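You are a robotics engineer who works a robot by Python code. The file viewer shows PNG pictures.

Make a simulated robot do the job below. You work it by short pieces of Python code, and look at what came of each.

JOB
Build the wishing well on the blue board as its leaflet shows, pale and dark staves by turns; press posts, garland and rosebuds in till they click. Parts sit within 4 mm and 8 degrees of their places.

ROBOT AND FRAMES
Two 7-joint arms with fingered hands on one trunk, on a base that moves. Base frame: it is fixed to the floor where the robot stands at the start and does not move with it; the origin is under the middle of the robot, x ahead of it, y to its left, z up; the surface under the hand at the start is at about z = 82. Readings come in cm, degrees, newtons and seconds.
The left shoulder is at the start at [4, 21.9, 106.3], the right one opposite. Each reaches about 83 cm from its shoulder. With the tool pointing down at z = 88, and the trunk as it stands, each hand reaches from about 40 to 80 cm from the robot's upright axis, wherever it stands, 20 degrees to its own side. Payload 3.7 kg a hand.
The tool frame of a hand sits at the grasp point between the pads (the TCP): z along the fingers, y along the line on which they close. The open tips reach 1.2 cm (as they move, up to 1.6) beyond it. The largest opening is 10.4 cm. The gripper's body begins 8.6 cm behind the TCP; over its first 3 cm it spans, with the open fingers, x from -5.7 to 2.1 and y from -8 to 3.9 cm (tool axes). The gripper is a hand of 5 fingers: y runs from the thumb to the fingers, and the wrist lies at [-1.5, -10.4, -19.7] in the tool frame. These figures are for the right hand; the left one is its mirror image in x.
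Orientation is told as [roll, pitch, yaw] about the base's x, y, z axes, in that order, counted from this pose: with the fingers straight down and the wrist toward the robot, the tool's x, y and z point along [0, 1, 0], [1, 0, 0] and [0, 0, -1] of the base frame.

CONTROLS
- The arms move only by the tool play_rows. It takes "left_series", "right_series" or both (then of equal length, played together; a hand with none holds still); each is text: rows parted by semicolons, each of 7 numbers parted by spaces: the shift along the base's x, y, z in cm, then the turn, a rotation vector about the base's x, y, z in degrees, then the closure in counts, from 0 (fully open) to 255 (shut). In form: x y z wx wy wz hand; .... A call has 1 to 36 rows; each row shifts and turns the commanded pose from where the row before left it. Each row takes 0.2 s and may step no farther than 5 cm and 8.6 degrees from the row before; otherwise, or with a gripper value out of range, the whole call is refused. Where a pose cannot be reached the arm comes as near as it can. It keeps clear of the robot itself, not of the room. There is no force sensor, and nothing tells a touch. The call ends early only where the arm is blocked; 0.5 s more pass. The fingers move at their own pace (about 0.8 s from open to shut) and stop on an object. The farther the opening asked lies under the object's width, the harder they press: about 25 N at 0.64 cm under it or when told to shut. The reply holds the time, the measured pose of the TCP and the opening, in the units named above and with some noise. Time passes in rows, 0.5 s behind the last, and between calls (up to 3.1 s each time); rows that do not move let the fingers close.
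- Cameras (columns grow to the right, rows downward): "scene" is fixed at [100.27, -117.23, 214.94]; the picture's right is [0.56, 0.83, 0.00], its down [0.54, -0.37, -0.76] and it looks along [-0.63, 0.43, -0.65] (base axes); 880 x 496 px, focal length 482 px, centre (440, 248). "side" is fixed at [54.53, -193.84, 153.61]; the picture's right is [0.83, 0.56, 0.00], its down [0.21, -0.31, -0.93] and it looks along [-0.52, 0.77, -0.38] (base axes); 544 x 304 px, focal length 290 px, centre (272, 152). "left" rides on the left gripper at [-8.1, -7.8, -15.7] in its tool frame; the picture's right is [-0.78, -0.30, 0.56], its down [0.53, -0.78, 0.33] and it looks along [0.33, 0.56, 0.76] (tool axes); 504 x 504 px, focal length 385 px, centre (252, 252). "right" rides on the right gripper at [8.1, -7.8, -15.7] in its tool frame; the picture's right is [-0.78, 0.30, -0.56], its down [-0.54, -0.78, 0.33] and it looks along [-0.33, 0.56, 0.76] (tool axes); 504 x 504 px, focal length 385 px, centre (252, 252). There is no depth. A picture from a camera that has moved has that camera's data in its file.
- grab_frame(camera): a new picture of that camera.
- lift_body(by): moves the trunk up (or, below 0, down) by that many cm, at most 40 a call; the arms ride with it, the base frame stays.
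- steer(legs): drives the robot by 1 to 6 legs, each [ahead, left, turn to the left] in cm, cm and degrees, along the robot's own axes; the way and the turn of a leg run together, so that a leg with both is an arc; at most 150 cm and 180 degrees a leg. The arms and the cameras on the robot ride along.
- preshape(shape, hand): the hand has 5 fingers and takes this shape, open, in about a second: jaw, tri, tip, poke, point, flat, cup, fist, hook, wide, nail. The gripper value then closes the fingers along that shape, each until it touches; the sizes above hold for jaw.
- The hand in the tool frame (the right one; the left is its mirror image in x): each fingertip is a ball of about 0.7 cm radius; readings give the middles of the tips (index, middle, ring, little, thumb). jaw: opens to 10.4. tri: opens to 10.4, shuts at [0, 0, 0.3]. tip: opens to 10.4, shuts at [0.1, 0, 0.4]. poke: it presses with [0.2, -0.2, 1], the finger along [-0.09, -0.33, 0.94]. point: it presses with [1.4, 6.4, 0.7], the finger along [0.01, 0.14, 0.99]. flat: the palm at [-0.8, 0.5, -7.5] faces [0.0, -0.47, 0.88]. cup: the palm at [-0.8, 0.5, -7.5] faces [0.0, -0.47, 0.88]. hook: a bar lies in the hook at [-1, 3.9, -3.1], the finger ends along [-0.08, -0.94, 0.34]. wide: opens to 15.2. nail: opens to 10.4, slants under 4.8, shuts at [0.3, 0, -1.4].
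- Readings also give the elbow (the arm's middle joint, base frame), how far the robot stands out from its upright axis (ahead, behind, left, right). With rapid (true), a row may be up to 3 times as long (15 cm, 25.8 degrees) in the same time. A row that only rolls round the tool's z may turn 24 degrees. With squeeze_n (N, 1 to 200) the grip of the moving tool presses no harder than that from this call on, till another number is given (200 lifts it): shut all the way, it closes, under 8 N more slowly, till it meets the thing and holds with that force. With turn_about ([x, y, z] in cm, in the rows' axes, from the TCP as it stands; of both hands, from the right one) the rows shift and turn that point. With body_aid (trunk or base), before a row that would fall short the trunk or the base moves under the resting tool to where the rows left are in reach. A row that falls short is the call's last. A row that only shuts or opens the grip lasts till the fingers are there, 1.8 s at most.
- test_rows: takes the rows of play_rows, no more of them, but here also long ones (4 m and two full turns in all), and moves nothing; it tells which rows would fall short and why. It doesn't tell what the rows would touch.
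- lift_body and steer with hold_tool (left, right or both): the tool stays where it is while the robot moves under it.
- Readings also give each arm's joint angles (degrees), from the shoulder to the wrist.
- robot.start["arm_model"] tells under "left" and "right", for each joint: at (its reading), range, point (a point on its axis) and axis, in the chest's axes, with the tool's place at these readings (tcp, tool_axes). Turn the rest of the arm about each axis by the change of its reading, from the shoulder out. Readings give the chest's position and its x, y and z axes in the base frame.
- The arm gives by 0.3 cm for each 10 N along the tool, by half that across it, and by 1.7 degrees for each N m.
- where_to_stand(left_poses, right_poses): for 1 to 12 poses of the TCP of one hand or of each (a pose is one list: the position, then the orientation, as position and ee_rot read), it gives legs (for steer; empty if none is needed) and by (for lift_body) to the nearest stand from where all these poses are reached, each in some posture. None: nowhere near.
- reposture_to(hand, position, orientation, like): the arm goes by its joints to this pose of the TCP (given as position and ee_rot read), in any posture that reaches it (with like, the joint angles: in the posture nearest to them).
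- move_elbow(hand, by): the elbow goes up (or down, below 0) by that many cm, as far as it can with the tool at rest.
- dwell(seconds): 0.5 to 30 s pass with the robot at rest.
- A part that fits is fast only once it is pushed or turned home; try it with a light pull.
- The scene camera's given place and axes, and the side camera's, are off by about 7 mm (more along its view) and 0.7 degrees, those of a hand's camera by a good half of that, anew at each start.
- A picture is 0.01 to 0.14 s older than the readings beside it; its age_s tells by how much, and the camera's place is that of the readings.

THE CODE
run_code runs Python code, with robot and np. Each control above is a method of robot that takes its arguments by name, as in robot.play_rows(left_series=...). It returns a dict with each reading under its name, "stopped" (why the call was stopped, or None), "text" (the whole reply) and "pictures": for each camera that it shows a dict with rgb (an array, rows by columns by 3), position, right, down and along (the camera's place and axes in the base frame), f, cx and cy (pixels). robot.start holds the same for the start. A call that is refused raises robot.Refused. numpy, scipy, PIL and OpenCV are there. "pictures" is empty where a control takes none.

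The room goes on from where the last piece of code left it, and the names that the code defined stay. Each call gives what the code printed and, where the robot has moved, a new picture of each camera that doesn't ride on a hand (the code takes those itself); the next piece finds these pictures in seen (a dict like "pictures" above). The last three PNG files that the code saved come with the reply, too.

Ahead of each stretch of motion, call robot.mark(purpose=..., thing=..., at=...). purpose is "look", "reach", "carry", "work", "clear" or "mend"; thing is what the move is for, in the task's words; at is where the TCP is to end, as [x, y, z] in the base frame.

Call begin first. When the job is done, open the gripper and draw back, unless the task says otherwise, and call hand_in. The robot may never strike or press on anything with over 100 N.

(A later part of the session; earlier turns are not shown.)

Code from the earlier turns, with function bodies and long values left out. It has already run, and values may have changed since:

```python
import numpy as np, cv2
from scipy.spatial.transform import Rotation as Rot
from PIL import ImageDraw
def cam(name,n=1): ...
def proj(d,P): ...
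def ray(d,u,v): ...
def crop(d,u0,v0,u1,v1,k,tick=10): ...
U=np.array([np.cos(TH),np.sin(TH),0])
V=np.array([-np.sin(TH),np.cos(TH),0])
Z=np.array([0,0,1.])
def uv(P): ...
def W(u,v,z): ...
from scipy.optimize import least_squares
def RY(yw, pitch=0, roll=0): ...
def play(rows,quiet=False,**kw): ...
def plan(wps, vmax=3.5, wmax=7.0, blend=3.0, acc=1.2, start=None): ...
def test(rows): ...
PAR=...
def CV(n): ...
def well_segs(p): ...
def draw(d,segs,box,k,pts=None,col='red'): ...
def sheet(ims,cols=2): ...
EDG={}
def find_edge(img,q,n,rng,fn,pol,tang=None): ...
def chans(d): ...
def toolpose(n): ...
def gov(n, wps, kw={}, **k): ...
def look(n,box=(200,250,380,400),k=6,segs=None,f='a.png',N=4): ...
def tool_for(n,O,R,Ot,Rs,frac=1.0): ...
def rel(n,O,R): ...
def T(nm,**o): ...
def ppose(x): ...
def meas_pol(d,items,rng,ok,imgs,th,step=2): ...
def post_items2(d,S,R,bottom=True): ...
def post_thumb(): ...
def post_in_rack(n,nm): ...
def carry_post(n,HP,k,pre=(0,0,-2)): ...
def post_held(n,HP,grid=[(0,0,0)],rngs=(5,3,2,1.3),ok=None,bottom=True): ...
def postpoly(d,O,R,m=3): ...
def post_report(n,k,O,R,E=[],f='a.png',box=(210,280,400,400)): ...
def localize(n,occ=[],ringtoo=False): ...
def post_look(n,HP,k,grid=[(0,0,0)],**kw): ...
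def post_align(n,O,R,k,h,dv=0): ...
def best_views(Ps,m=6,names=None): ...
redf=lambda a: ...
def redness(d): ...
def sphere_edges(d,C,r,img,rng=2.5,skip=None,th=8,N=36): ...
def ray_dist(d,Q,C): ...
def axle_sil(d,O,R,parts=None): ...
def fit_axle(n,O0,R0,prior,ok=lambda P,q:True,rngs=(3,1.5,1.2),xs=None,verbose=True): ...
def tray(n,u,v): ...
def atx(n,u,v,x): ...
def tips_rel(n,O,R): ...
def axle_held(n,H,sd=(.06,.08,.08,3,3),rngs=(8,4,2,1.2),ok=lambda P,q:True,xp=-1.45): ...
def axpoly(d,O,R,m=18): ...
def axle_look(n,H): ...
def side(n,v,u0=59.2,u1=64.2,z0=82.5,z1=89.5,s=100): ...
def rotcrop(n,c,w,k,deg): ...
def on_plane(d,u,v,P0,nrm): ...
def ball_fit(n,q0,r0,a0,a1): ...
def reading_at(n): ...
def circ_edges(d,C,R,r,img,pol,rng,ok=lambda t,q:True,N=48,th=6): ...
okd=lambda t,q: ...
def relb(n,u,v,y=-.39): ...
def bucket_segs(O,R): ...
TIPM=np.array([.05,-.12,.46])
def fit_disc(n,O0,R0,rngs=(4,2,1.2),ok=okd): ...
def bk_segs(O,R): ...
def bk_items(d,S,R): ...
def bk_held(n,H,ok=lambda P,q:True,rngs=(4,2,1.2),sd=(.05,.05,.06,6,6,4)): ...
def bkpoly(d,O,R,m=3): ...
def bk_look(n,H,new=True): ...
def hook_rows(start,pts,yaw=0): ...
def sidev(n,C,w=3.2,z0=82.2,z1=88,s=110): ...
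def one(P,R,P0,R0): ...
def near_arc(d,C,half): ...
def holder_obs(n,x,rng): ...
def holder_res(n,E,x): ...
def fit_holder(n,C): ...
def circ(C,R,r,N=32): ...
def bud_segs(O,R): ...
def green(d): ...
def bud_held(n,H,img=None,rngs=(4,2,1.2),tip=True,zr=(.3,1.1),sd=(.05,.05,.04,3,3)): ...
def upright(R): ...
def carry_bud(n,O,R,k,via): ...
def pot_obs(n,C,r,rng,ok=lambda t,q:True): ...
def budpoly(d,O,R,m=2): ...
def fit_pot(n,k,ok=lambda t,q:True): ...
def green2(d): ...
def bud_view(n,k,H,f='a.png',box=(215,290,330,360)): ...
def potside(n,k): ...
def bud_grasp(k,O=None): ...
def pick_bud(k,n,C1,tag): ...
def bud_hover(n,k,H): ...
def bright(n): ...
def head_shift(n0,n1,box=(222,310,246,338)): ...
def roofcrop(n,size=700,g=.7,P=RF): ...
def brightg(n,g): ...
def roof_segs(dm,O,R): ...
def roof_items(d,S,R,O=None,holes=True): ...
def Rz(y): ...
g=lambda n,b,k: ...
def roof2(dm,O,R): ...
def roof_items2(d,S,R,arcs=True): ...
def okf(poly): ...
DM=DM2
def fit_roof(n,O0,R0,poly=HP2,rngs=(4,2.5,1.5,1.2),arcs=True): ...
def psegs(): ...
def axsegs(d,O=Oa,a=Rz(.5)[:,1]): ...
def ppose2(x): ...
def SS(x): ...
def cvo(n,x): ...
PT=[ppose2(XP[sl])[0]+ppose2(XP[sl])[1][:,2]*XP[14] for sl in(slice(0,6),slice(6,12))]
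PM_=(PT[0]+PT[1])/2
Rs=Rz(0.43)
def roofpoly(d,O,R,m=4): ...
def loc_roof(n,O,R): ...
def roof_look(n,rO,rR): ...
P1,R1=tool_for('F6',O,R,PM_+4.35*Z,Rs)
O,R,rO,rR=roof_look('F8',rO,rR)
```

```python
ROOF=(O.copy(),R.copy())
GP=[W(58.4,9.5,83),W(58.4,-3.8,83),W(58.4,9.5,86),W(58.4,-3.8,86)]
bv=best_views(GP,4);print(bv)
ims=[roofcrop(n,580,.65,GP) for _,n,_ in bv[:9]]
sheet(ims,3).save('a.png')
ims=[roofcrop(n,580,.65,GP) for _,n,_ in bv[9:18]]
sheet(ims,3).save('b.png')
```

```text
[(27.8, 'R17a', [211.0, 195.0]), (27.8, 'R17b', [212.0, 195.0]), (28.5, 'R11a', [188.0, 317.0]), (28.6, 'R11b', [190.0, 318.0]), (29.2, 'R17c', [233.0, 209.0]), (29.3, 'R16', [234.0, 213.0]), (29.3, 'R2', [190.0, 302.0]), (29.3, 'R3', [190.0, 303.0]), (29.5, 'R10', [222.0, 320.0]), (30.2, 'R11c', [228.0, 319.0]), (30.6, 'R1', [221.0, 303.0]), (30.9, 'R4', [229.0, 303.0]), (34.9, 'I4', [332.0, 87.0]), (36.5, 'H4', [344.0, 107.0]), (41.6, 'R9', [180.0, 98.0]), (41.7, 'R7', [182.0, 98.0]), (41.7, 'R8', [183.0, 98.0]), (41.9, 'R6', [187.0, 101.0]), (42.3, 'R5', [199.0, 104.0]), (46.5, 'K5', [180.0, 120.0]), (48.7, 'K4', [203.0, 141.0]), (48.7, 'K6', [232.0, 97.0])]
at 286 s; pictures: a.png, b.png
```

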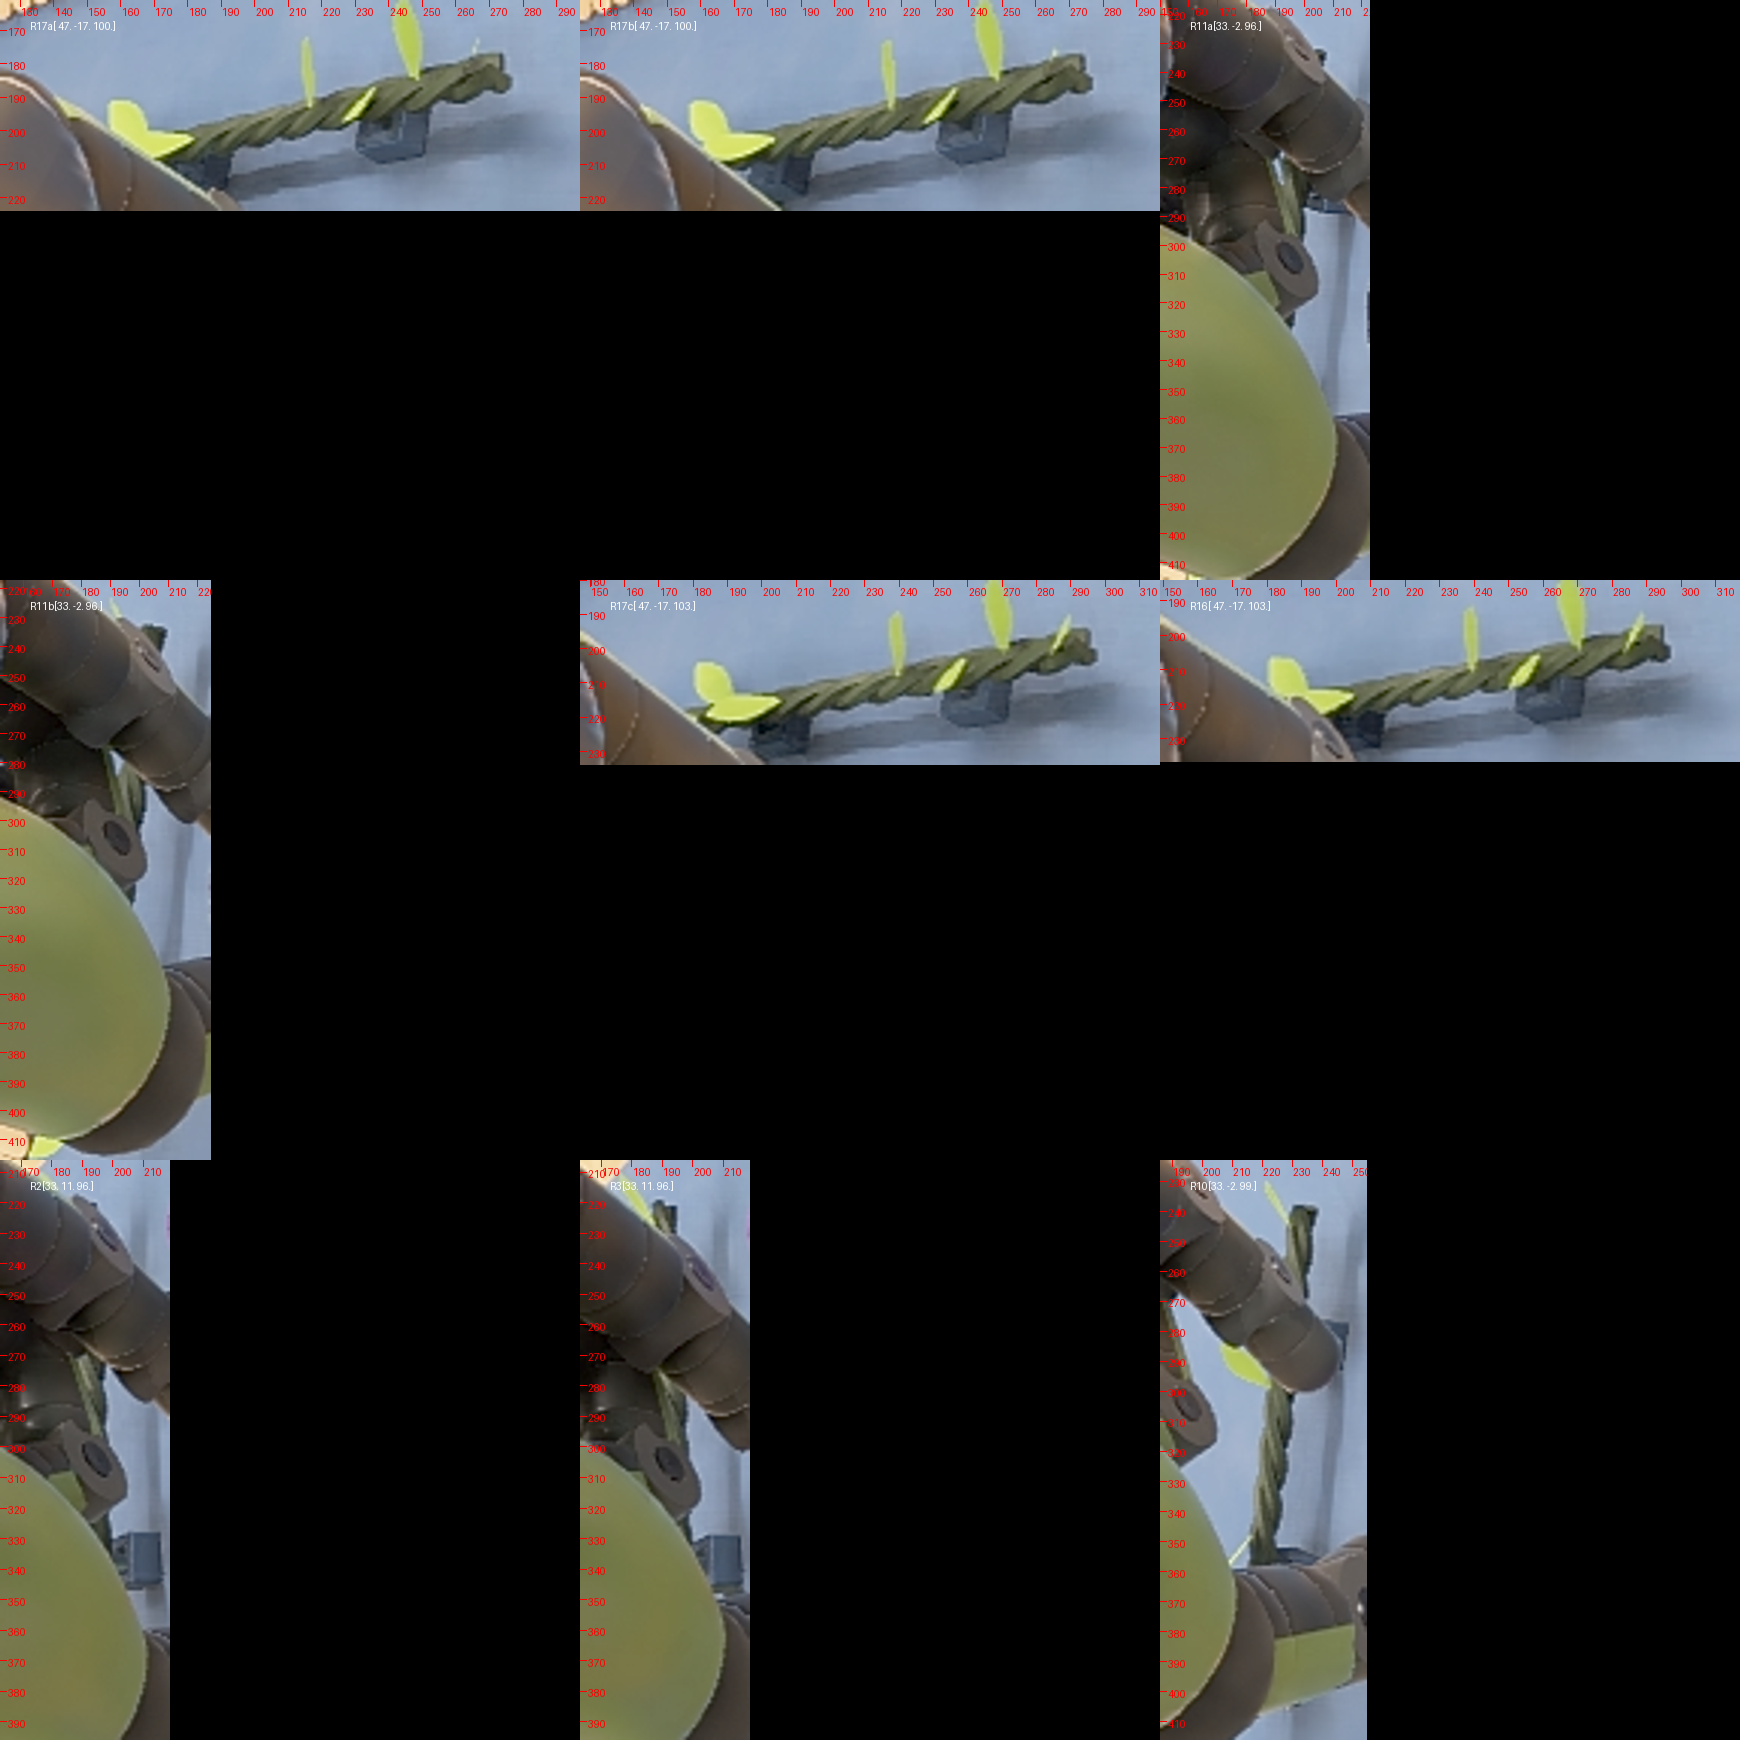

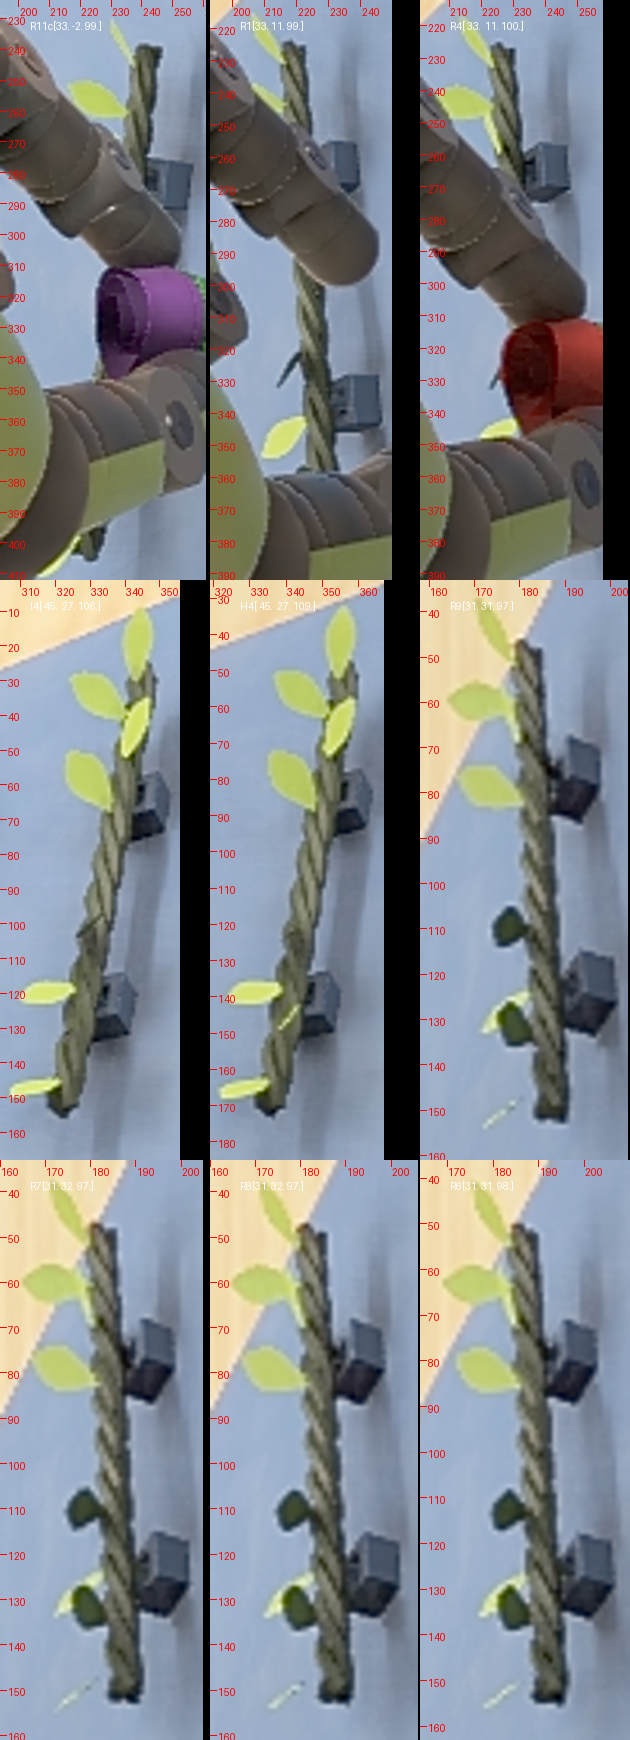

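```python
def gam(n,g=.6): d=dict(CV(n));d['rgb']=(255*(d['rgb']/255.)**g).astype(np.uint8);return d
def cr(n,c,h=22,k=13,segs=[],g=.6,pts=None):
    b=(int(c[0]-h),int(c[1]-h),int(c[0]+h),int(c[1]+h));im=draw(gam(n,g),segs,b,k,pts);ImageDraw.Draw(im).text((40,30),n,fill='yellow');return im
sheet([cr('R17a',(255,195)),cr('R17c',(205,218)),cr('R1',(232,337)),cr('R1',(226,248),h=26,k=11),cr('R4',(235,250),h=28,k=10),cr('R11c',(242,262),h=31,k=9),cr('I4',(329,133),h=25,k=11),cr('R7',(190,133)),cr('R7',(188,67))],3).save('a.png')
```

```text
at 286 s; pictures: a.png
```

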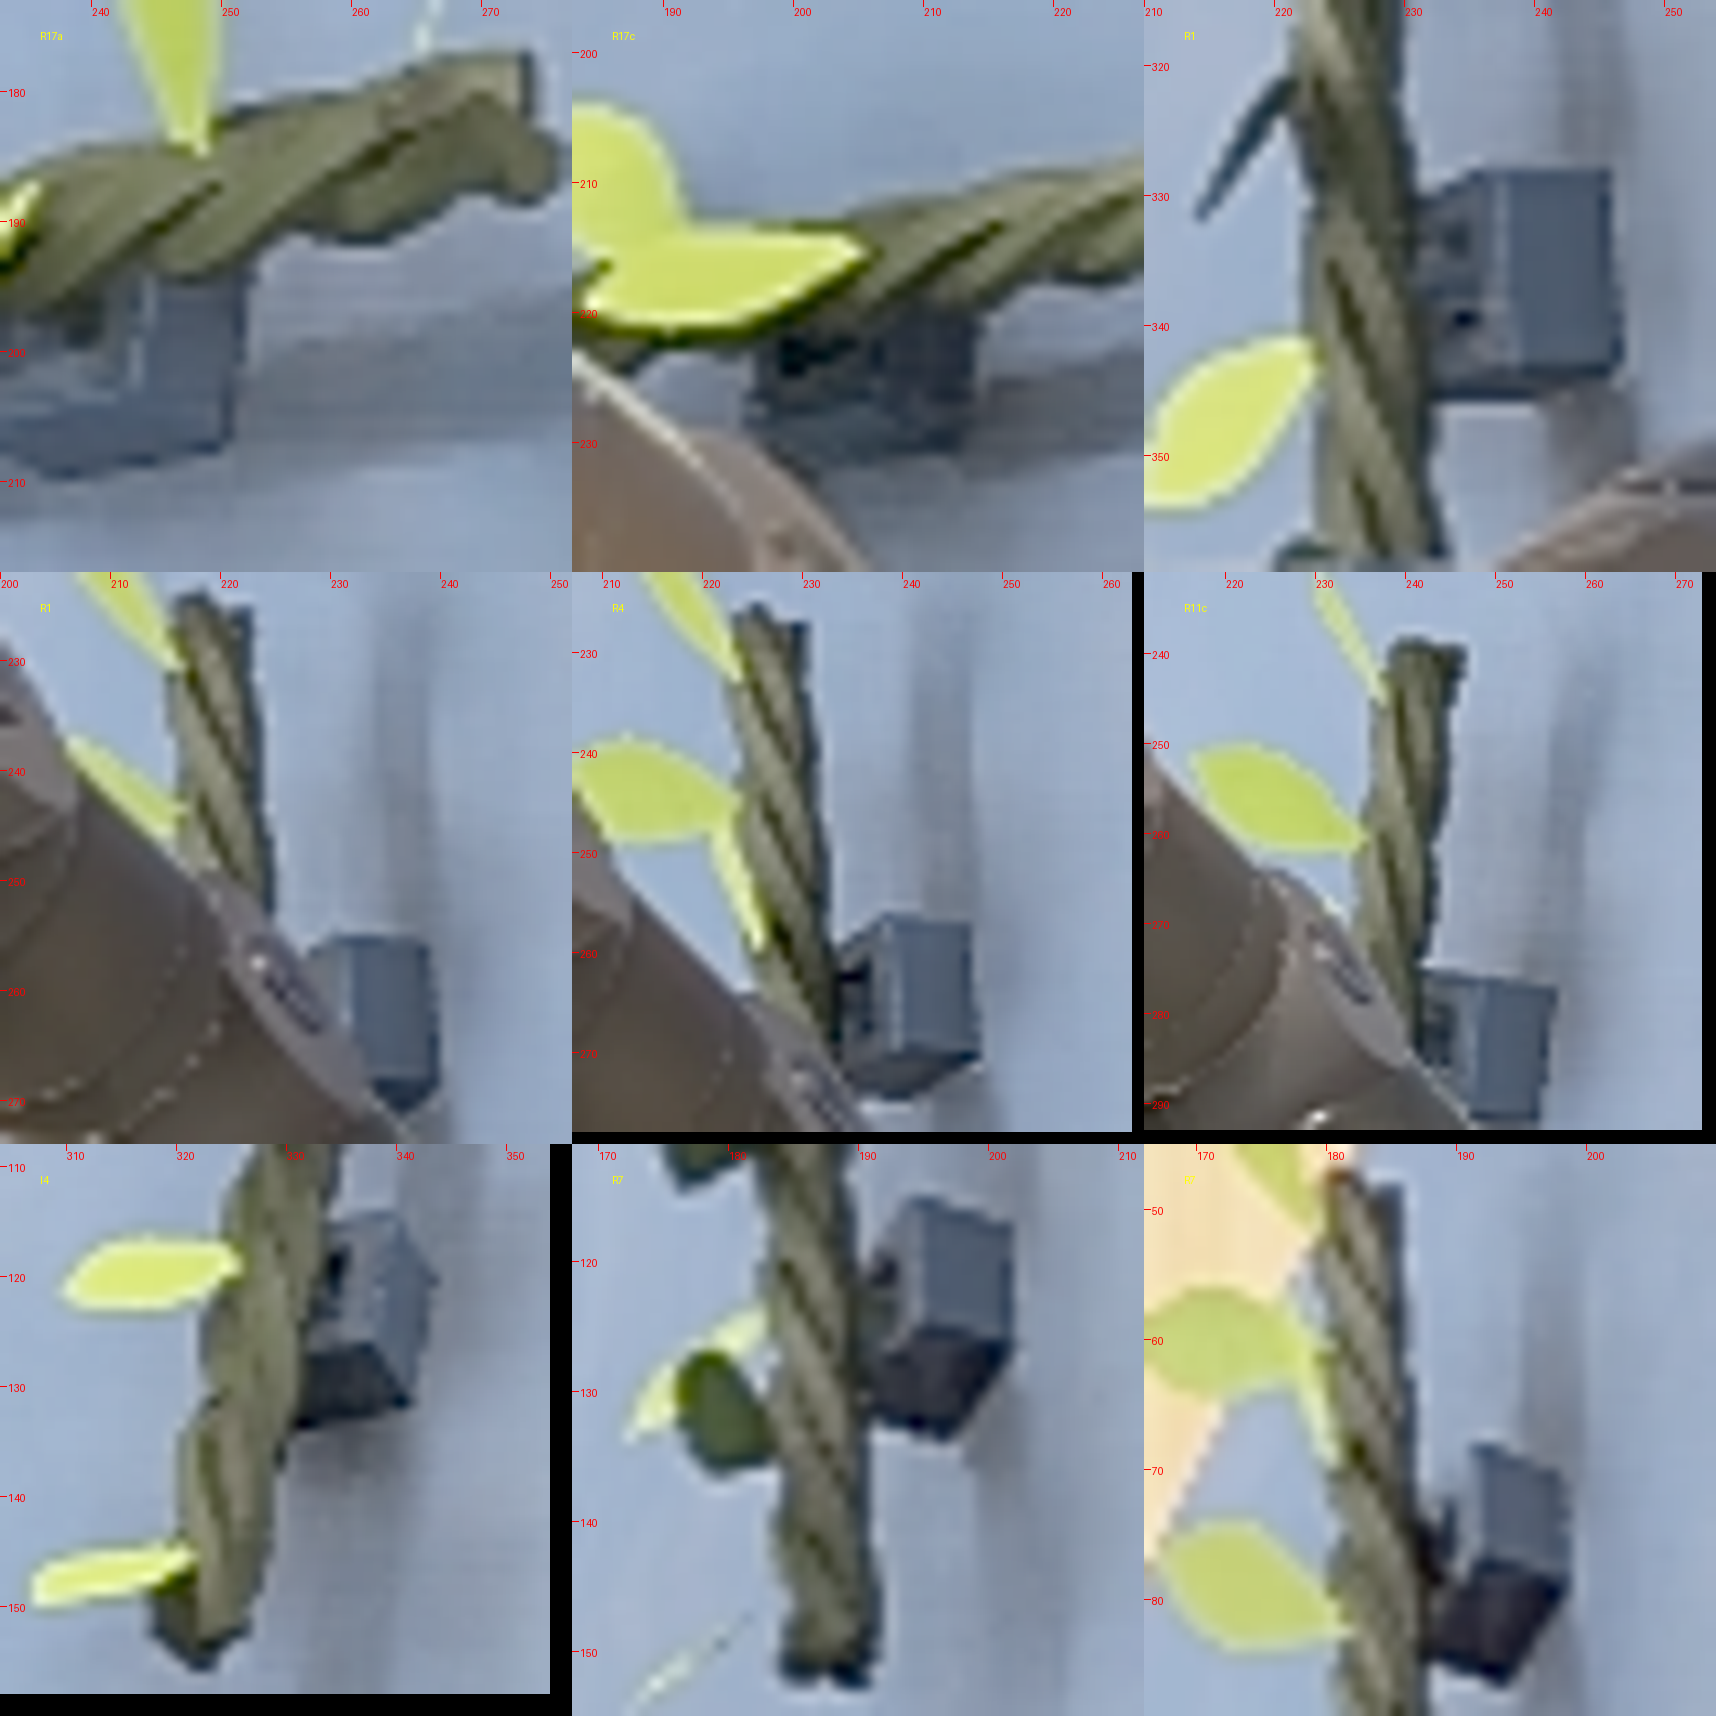

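```python
eR=T('endR',R17a=(272.5,182.5),R1=(219.3,224.5),R4=(226.8,226),R11c=(242.3,239.2),R7=(183,47.7))
eL=T('endL',R7=(187.8,150.5),I4=(322,151.5))
a1=T('hR nr',R4=(238.5,256),R7=(191.3,68),R17a=(244.3,202.8),R11c=(249.8,276.3))
a2=T('hR nl',R4=(239.8,269.7),R7=(192,77))
a3=T('hR nr bottom',R4=(246.8,257),R17a=(250.5,206.8),R11c=(256.8,277.3),R7=(198,70))
b1=T('hL nr',R1=(236.5,328),R7=(194.3,115),I4=(339,114))
b2=T('hL nl',R1=(237.8,344.3),R7=(194.7,124.8),I4=(337.5,126))
dd=cam('right',6);sheet([crop({**dd,'rgb':(255*(dd['rgb']/255.)**.6).astype(np.uint8)},0,205,135,285,12)],1).save('a.png')
```

```text
endR [58.25 -3.37 84.3 ] [[1.2, 2.3], [-0.0, 0.3], [-0.4, -0.1], [-0.3, -0.3], [-0.7, 0.6]]
endL [58.34  9.33 84.25] [[-0.0, -0.3], [-0.1, 0.3]]
hR nr [57.8  -0.55 83.58] [[0.4, -0.2], [0.3, 0.1], [0.5, 0.6], [-1.5, 0.1]]
hR nl [57.78  0.68 83.63] [[0.1, -0.0], [-0.1, 0.0]]
hR nr bottom [57.78 -0.54 82.88] [[-0.5, -0.2], [0.6, 1.3], [-0.7, 0.0], [0.1, 0.5]]
hL nr [57.81  5.45 83.65] [[0.5, -0.0], [-0.3, 0.1], [-0.0, -0.1]]
hL nl [57.71  6.69 83.71] [[0.5, 0.0], [-0.3, -0.0], [-0.1, -0.0]]
at 286 s; pictures: a.png
```

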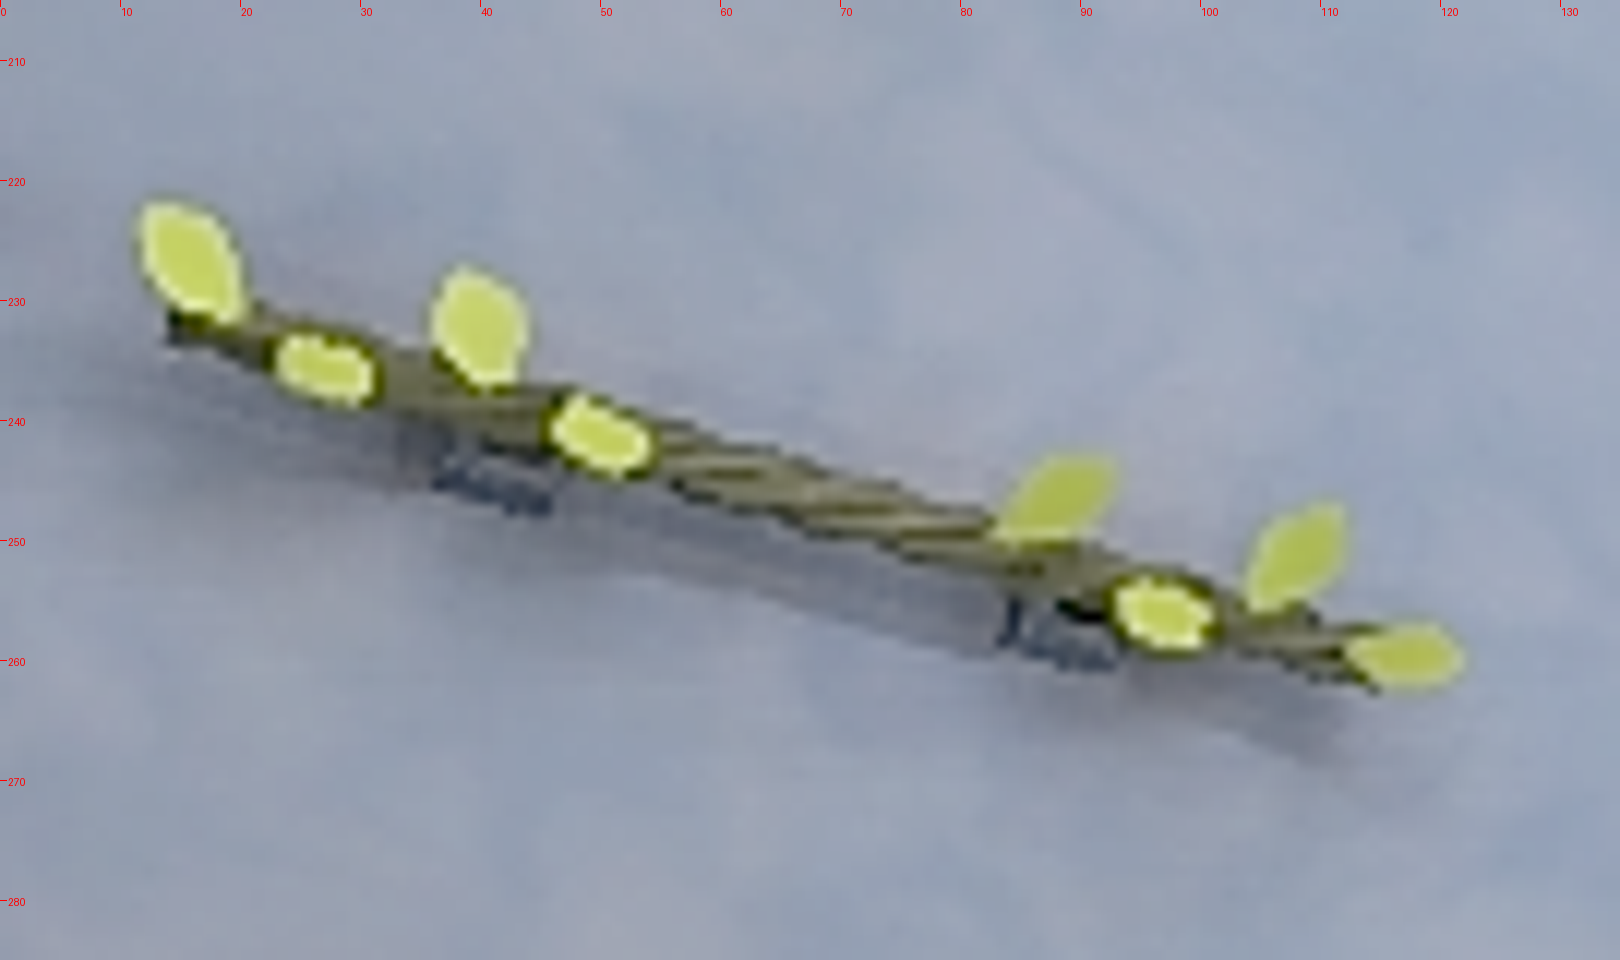

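```python
Og=W(58.33,3.05,84.27);Rg=RY(0,-3,0);Pg=Og+0.1*Z-Rg@TIPM
P0,R0c=toolpose('F8')
wps=[(P0+3.2*Z-.3*V,None,None),(W(56.5,14.5,104.3),Rg,None),(W(58.2,5.5,93),Rg,195),(Pg+3.2*Z,Rg,195)]
rows=plan(wps,start=(P0,R0c),blend=2.5);X=uv(P0)+np.cumsum([Rz(0).T@r[:3] for r in rows],0);print(X.round(1));print(test(rows))
robot.mark(purpose='clear',thing='roof',at=[float(x) for x in P0+3*Z])
play([np.r_[.15*Z,0,0,0,255],np.r_[0,0,0,0,0,0,189]])
O,R,_,_=roof_look('F9',rO,rR);ROOF=(O.copy(),R.copy())
draw(CV('F9'),list(roof2(DM,O,R).values()),(150,180,504,504),3).save('a.png')
```

```text
[[ 54.8  28.  102.1]
 [ 54.9  27.5 103.9]
 [ 55.2  24.6 104.5]
 [ 55.6  21.3 104.4]
 [ 56.1  18.1 104.4]
 [ 56.5  14.9 103.9]
 [ 56.9  12.5 101.7]
 [ 57.3  10.4  99.2]
 [ 57.7   8.4  96.6]
 [ 58.    6.4  94.1]
 [ 58.3   4.8  91.6]
 [ 58.3   3.9  89.7]
 [ 58.4   3.2  88.5]
 [ 58.4   3.   88. ]]
every row is in reach
left fingertips at the last pose, as now bent (base frame): [[53.0, 26.8, 87.4], [51.1, 27.0, 93.7], [50.2, 28.4, 94.2], [49.6, 29.5, 94.7], [50.9, 26.0, 87.4]]
t 287.7 stop None uvz [ 54.7   28.11 101.16] rot [0.1, -2.3, 25.2] open 2.93 elbow [ 28.  54. 119.] q [112.3, 75.0, -106.3, 122.0, 61.4, -75.0, 68.1] tips [0.03, 2.19, 0.45] [0.01, -2.3, 0.36]
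F9 tool [ 54.78  28.08 101.23] [ 0.05 -2.33  1.23]
fit 361 med 0.07 sd [0.01 0.01 0.02 0.13 0.12 0.08]
F9 roof [ 54.83  28.09 101.93] [-0.13  0.26  0.03]
vp [-0.034  0.011 -0.004  0.001  0.005  0.011] 65
F9 tool [ 54.75  28.1  101.22] roof [ 54.8   28.11 101.92] [-0.12  0.26  0.04]
  post top in roof frame [-0.01 -4.63 -3.01]
  post top in roof frame [-0.07  4.63 -2.9 ]
rel [ 0.01  0.08 -0.7 ]
at 288 s; pictures: scene, side, a.png
```

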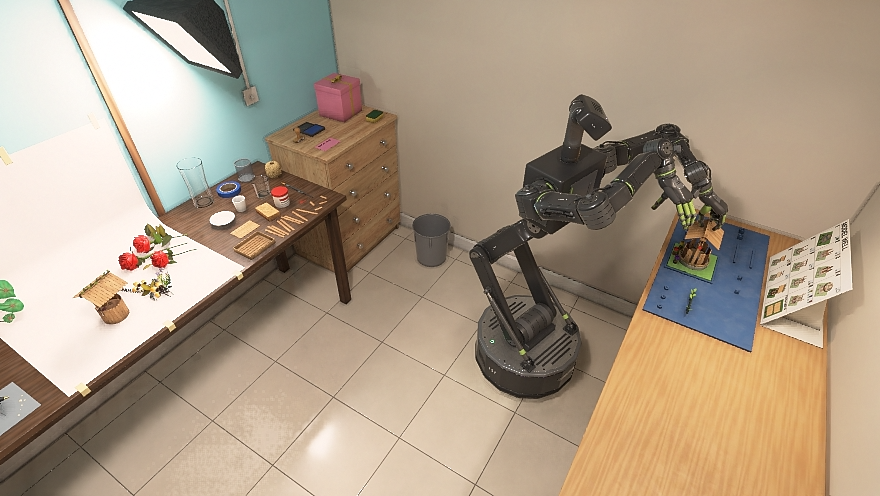

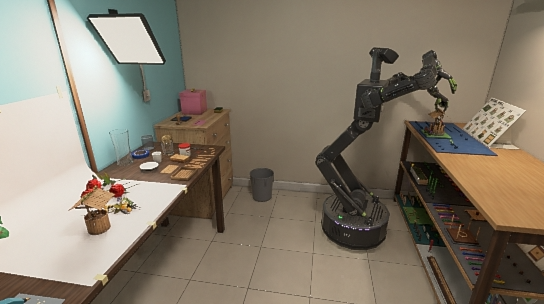

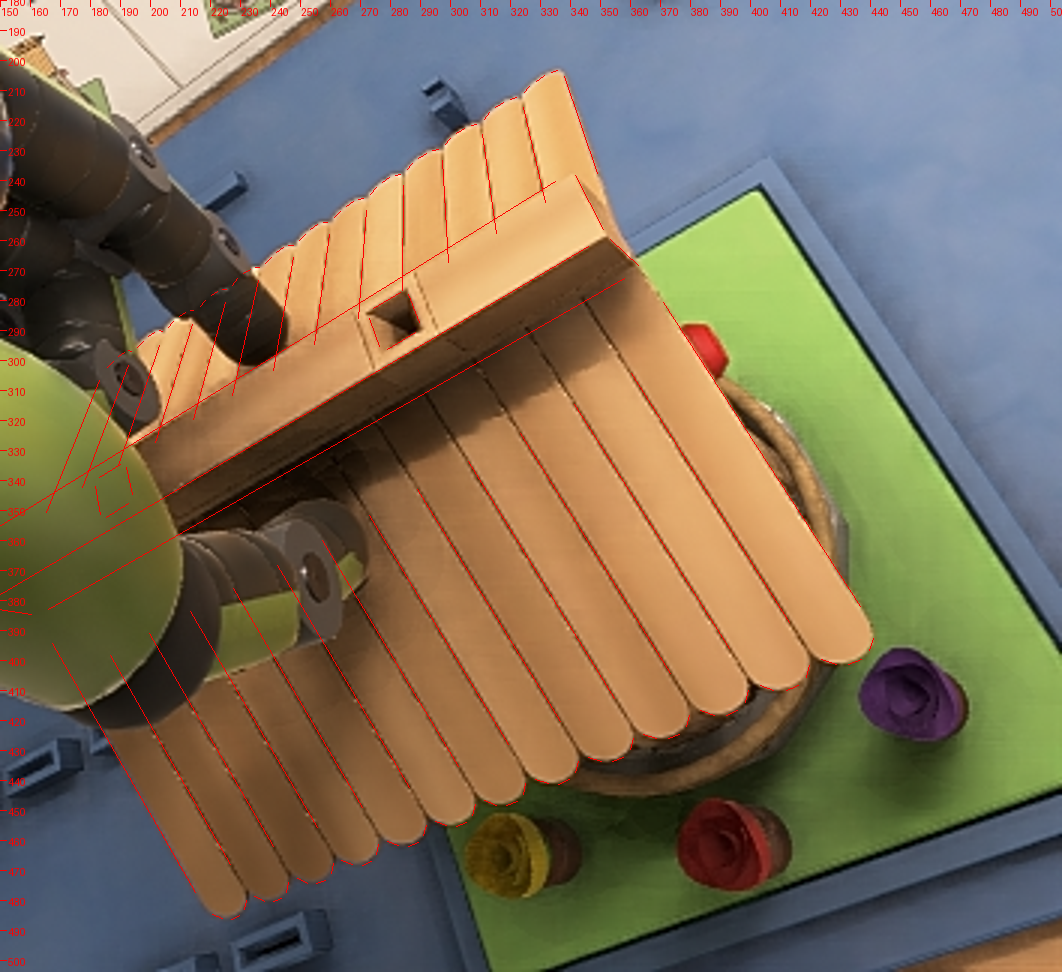

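```python
P0,R0c=toolpose('F9')
robot.mark(purpose='reach',thing='garland',at=[float(x) for x in Pg])
wps=[(P0+3.3*Z-.2*V,None,None),(W(56.5,14.5,104.3),Rg,None),(W(58.2,5.5,93),Rg,195),(Pg+3.0*Z,Rg,195)]
gov('F9',wps,blend=2.2)
def garsegs(d,O=Og,R=Rz(-.1),r=.33,L=6.35):
    a=R[:,1];w=np.cross(O-d['position'],a);w/=np.linalg.norm(w)
    S=[(O-L*a+s*r*w,O+L*a+s*r*w) for s in(1,-1)]+[(O+e*L*a-r*w,O+e*L*a+r*w) for e in(1,-1)]
    S+=[(O+e*3*a,O+e*3*a-1.37*R[:,2]) for e in(1,-1)]
    return S
look('A1',(150,220,410,440),6,segs=garsegs,N=8)
```

```text
t 291.4 stop None uvz [58.47  2.95 87.87] rot [-0.1, -2.7, 24.4] open 2.55 elbow [ 42.  32. 117.] q [92.9, 26.1, -111.4, 94.7, 48.5, -71.1, 99.4] tips [0.05, 2.1, 0.42] [-0.02, -2.0, 0.32]
A1 tool [58.5   2.92 87.88] [-0.1  -2.88  0.59]
at 291 s; pictures: scene, side, a.png
```

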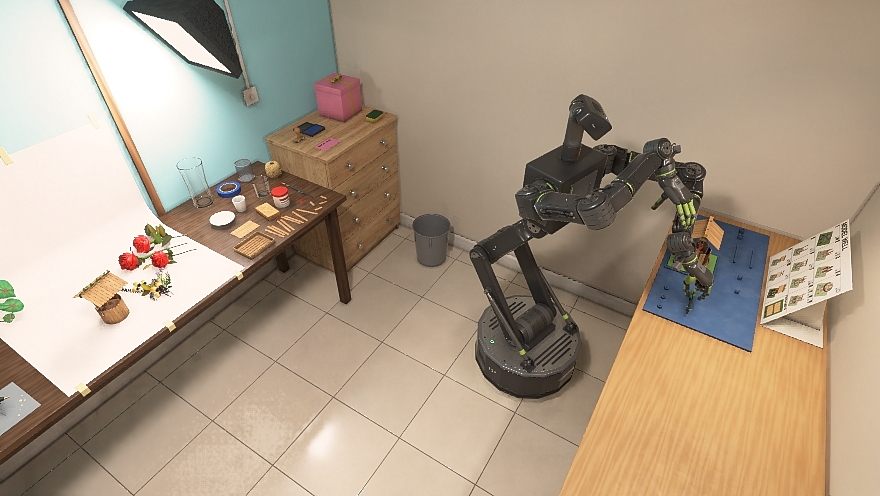

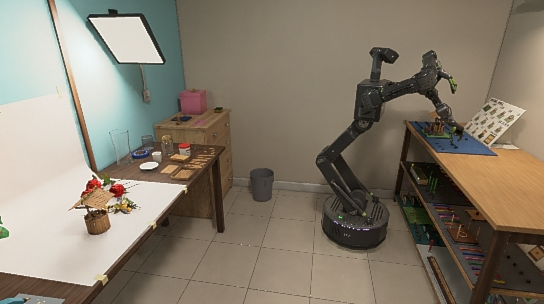

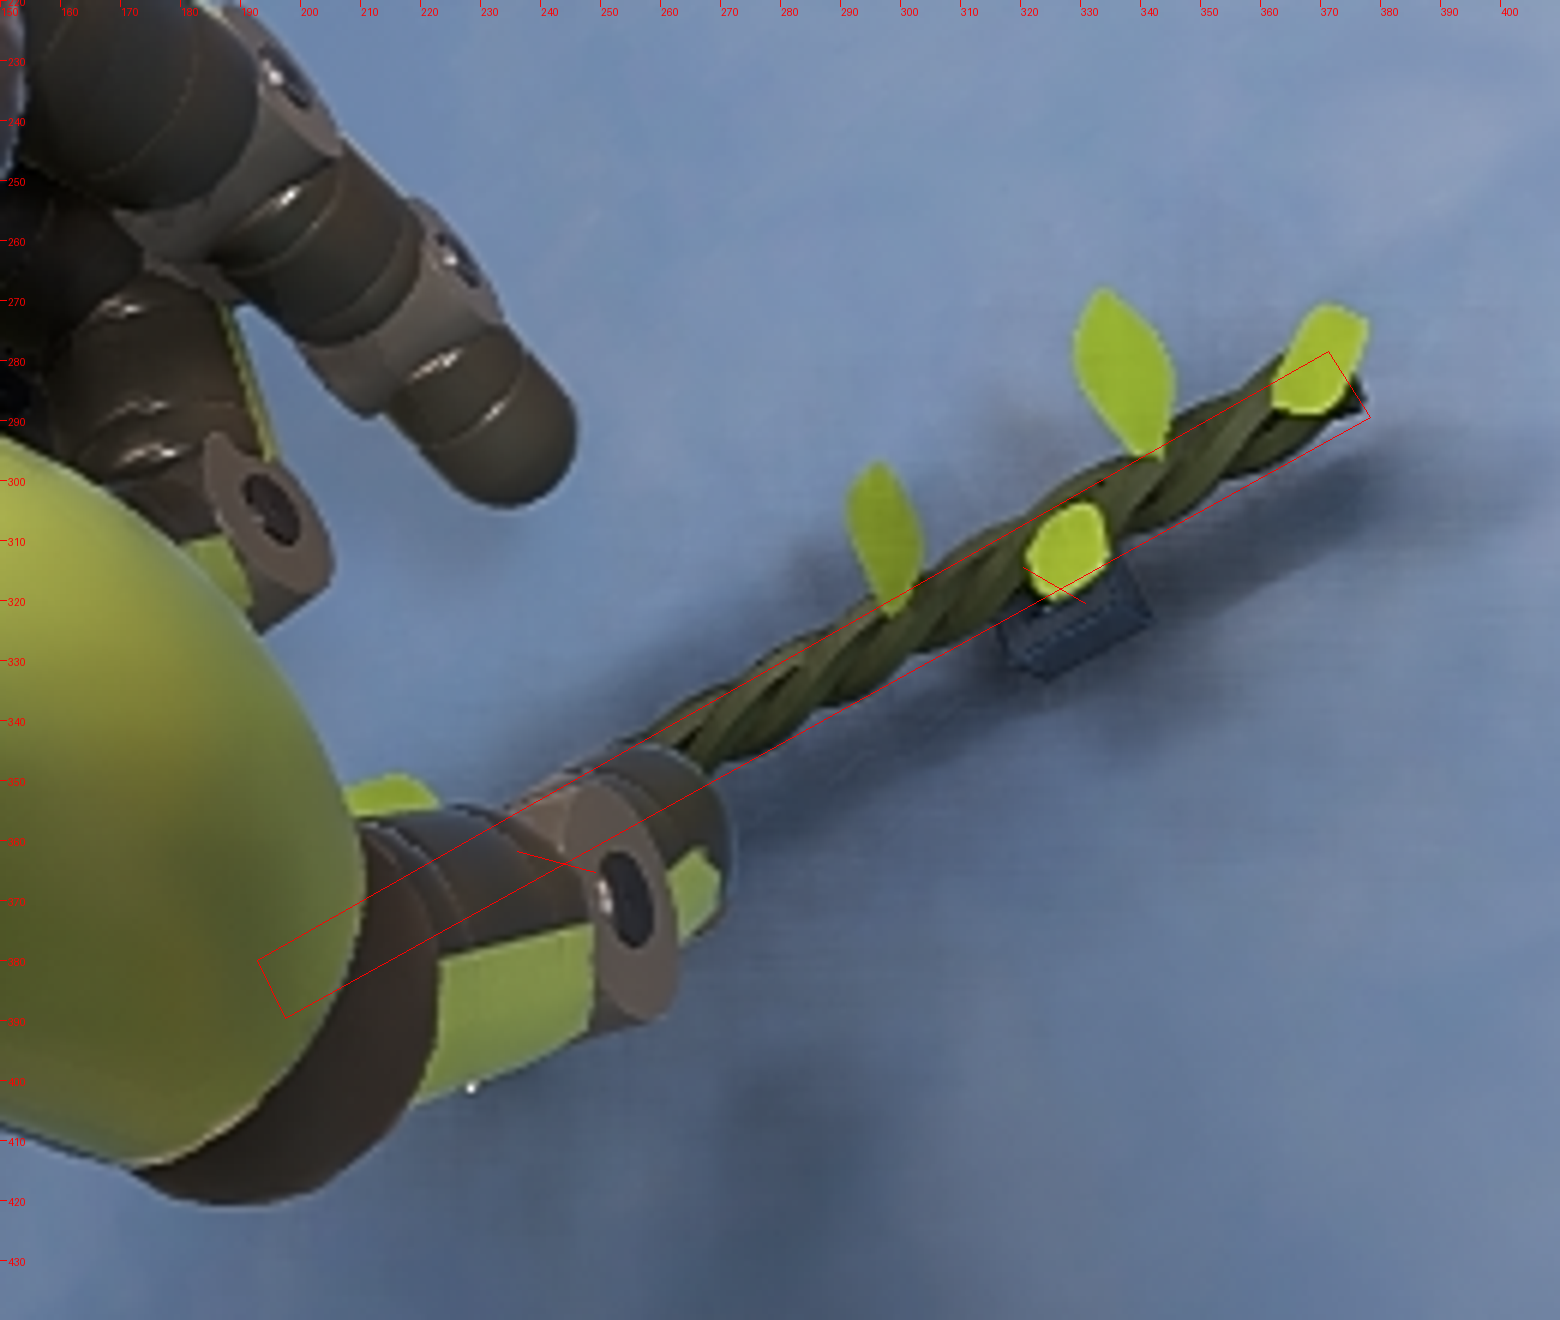

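```python
def ropech(d):
    a=d['rgb'].astype(float);return (a[...,1]-a[...,2])/(a.sum(2)+30)*300
def leafmask(d):
    a=d['rgb'].astype(float);m=((a[...,1]-a[...,2])>55)&(a[...,1]>105);return cv2.dilate(m.astype(np.uint8),np.ones((5,5),np.uint8))>0
def rope_edges(d,O,a,r,rng,ok,ss=np.arange(-6.1,6.1,.08),ch=None,pol=-1):
    ch=ropech(d) if ch is None else ch;lm=leafmask(d);E=[]
    for s in ss:
        C=O+a*s;w=np.cross(C-d['position'],a);w/=np.linalg.norm(w)
        for sg in(1,-1):
            q=proj(d,C+sg*r*w)
            if not ok(C,q) or lm[int(q[1]),int(q[0])]: continue
            t=proj(d,C+sg*r*w+.1*a)-q;t/=np.linalg.norm(t);nn=np.array([-t[1],t[0]]);nn*=np.sign(nn@(q-proj(d,C)))
            e=find_edge(ch,q,nn,rng,None,pol)
            if e and e[1]>6: E.append((s,sg,*e[0]))
    return np.array(E)
def rope_res(d,O,a,r,E):
    rs=np.array([ray(d,u,v) for u,v in E[:,2:4]]);nn=np.cross(rs,a);nn/=np.linalg.norm(nn,axis=1)[:,None]
    return (nn@(d['position']-O))*E[:,1]-r
HA=[(0,150),(150,170),(250,275),(252,305),(215,325),(225,348),(258,338),(276,352),(276,385),(262,402),(215,412),(195,430),(100,420),(0,504)]
HO=[(0,150),(150,170),(255,275),(262,305),(272,335),(276,385),(262,402),(215,412),(195,430),(100,420),(0,504)]
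HO2=[(0,150),(150,170),(250,275),(250,305),(212,300),(212,345),(258,338),(276,352),(276,385),(262,402),(215,412),(195,430),(100,420),(0,504)]
GV={'A1':HA,'R17a':HO,'R16':HO,'R17c':HO,'R1':HO2,'R10':HO2,'R4':HO,'R11c':HO,'I4':HO,'H4':HO,'R7':HO,'R9':HO}
def hold_segs(h):
    S={};Rh=Rz(h[2]);C=W(h[0],h[1],h[3])
    for e in(-1,1):
        f=lambda x,y,z:C+Rh@[x*h[4],e*3+y*h[4],z]
        for j in(-1,1):
            S[e,'tu',j]=(f(j,-.8,0),f(j,.8,0));S[e,'tv',j]=(f(-.8,j,0),f(.8,j,0));S[e,'bu',j]=(f(j,-.8,-h[5]),f(j,.8,-h[5]));S[e,'bv',j]=(f(-.8,j,-h[5]),f(.8,j,-h[5]))
            for k in(-1,1): S[e,'v',j,k]=(f(j,k,-.05),f(j,k,-h[5]+.05))
    return S
def hold_items(d,S,h):
    it=[];Rh=Rz(h[2])
    for e in(-1,1):
        c=Rh.T@(d['position']-(W(h[0],h[1],h[3])+Rh@[0,3*e,0]));sy=int(np.sign(c[1]))
        ks=[((e,'bu',-1),-Rh[:,0]),((e,'tv',-sy),-sy*Rh[:,1]),((e,'v',-1,-sy),-sy*Rh[:,1])]
        if abs(c[1])>3: ks+=[((e,'bv',sy),sy*Rh[:,1])]
        it+=[(k,*S[k],n_,('lum',1,1)) for k,n_ in ks]
    return it
GD={n:CV(n) for n in GV};gn=list(GV)
x=np.r_[58.36,84.27,0,0,.33, 58.39,3.07,0,83.65,.61,.76,np.zeros(3*len(gn))];xi=x.copy()
def gpose(x): return W(x[0],3.05,x[1]),(Rz(x[2])@Rot.from_euler('x',x[3],degrees=True).as_matrix())[:,1]
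def gd(n,x): d=dict(GD[n]);i=11+3*gn.index(n);d['position']=d['position']+x[i:i+3];return d
for rng in(3,2,1.5):
    ER={};EH={};S=hold_segs(x[5:11]);O_,a_=gpose(x)
    for n in gn:
        d=gd(n,x);ER[n]=rope_edges(d,O_,a_,x[4],rng+.5,okf(GV[n]))
        def ok(P,q):
            r_=ray(d,*q);nn=np.cross(r_,a_);nn/=np.linalg.norm(nn)
            return okf(GV[n])(P,q) and abs(nn@(d['position']-O_))>.48 and not leafmask_[int(q[1]),int(q[0])]
        leafmask_=leafmask(d);EH[n]=meas_pol(d,hold_items(d,S,x[5:11]),rng,ok,chans(d),2,step=1.5)
    def res(x,raw=False):
        S=hold_segs(x[5:11]);O_,a_=gpose(x);out=[]
        for n in gn:
            d=gd(n,x)
            if len(ER[n]): e=rope_res(d,O_,a_,x[4],ER[n]);out.append(np.sign(e)*np.sqrt(np.log1p((e/.06)**2))*.5)
            E=EH[n]
            if E:
                ob=np.array([e[1:] for e in E]);q=proj(d,np.array([S[e[0]] for e in E]));t=q[:,1]-q[:,0];t/=np.linalg.norm(t,axis=1)[:,None];o=ob[:,:2]-q[:,0];e=t[:,0]*o[:,1]-t[:,1]*o[:,0]
                out.append(np.sign(e)*np.sqrt(np.log1p((e/.5)**2))*.8)
        return np.r_[np.concatenate(out),x[11:]/.045,(x[:11]-xi[:11])/[1,1,3,3,.1,.5,.5,2,.3,.05,.1]]
    jac=lambda x:(lambda f0:np.stack([(res(x+1e-4*e)-f0)/1e-4 for e in np.eye(len(x))],1))(res(x))
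    s=least_squares(res,x,jac=jac,method='lm',max_nfev=8);x=s.x
    print(x[:11].round(2).tolist())
print(np.sqrt(np.diag(np.linalg.inv(s.jac.T@s.jac)))[:11].round(2))
print({n:(len(ER[n]),len(EH[n]),x[11+3*i:14+3*i].round(2).tolist()) for i,n in enumerate(gn)});GX=x.copy()
ims=[];O_,a_=gpose(x)
for n,e in [('A1',-1),('R17a',-1),('R1',1),('R4',-1),('I4',1),('R7',1)]:
    d=gd(n,x);d['rgb']=(255*(d['rgb']/255.)**.6).astype(np.uint8);q=proj(d,O_+3*e*a_-.5*Z);b=(int(q[0]-26),int(q[1]-26),int(q[0]+26),int(q[1]+26))
    ims.append(draw(d,list(hold_segs(x[5:11]).values())+garsegs(d,O_,Rz(x[2]),x[4]),b,11,pts=[e[1:3] for e in EH[n]]+ER[n][:,2:4].tolist()))
sheet(ims,3).save('a.png')
```

```text
[58.35, 84.28, 0.17, -0.3, 0.28, 58.36, 3.07, 0.08, 83.69, 0.6, 0.8]
[58.36, 84.28, 0.23, -0.3, 0.28, 58.36, 3.07, 0.07, 83.69, 0.6, 0.81]
[58.36, 84.27, 0.2, -0.34, 0.28, 58.36, 3.07, 0.06, 83.69, 0.6, 0.81]
[0.02 0.02 0.2  0.18 0.   0.02 0.02 0.15 0.03 0.01 0.02]
{'A1': (123, 22, [-0.01, -0.05, -0.03]), 'R17a': (161, 25, [-0.02, -0.02, -0.05]), 'R16': (154, 23, [-0.06, -0.05, -0.07]), 'R17c': (156, 24, [-0.03, 0.02, 0.01]), 'R1': (105, 22, [-0.01, 0.02, -0.01]), 'R10': (104, 0, [-0.03, -0.02, -0.07]), 'R4': (33, 10, [0.01, -0.02, 0.02]), 'R11c': (29, 1, [0.02, 0.01, 0.04]), 'I4': (206, 33, [0.04, 0.02, 0.02]), 'H4': (195, 31, [0.03, 0.02, 0.01]), 'R7': (249, 31, [0.01, 0.02, 0.02]), 'R9': (256, 30, [0.05, 0.05, 0.1])}
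at 291 s; pictures: a.png
```

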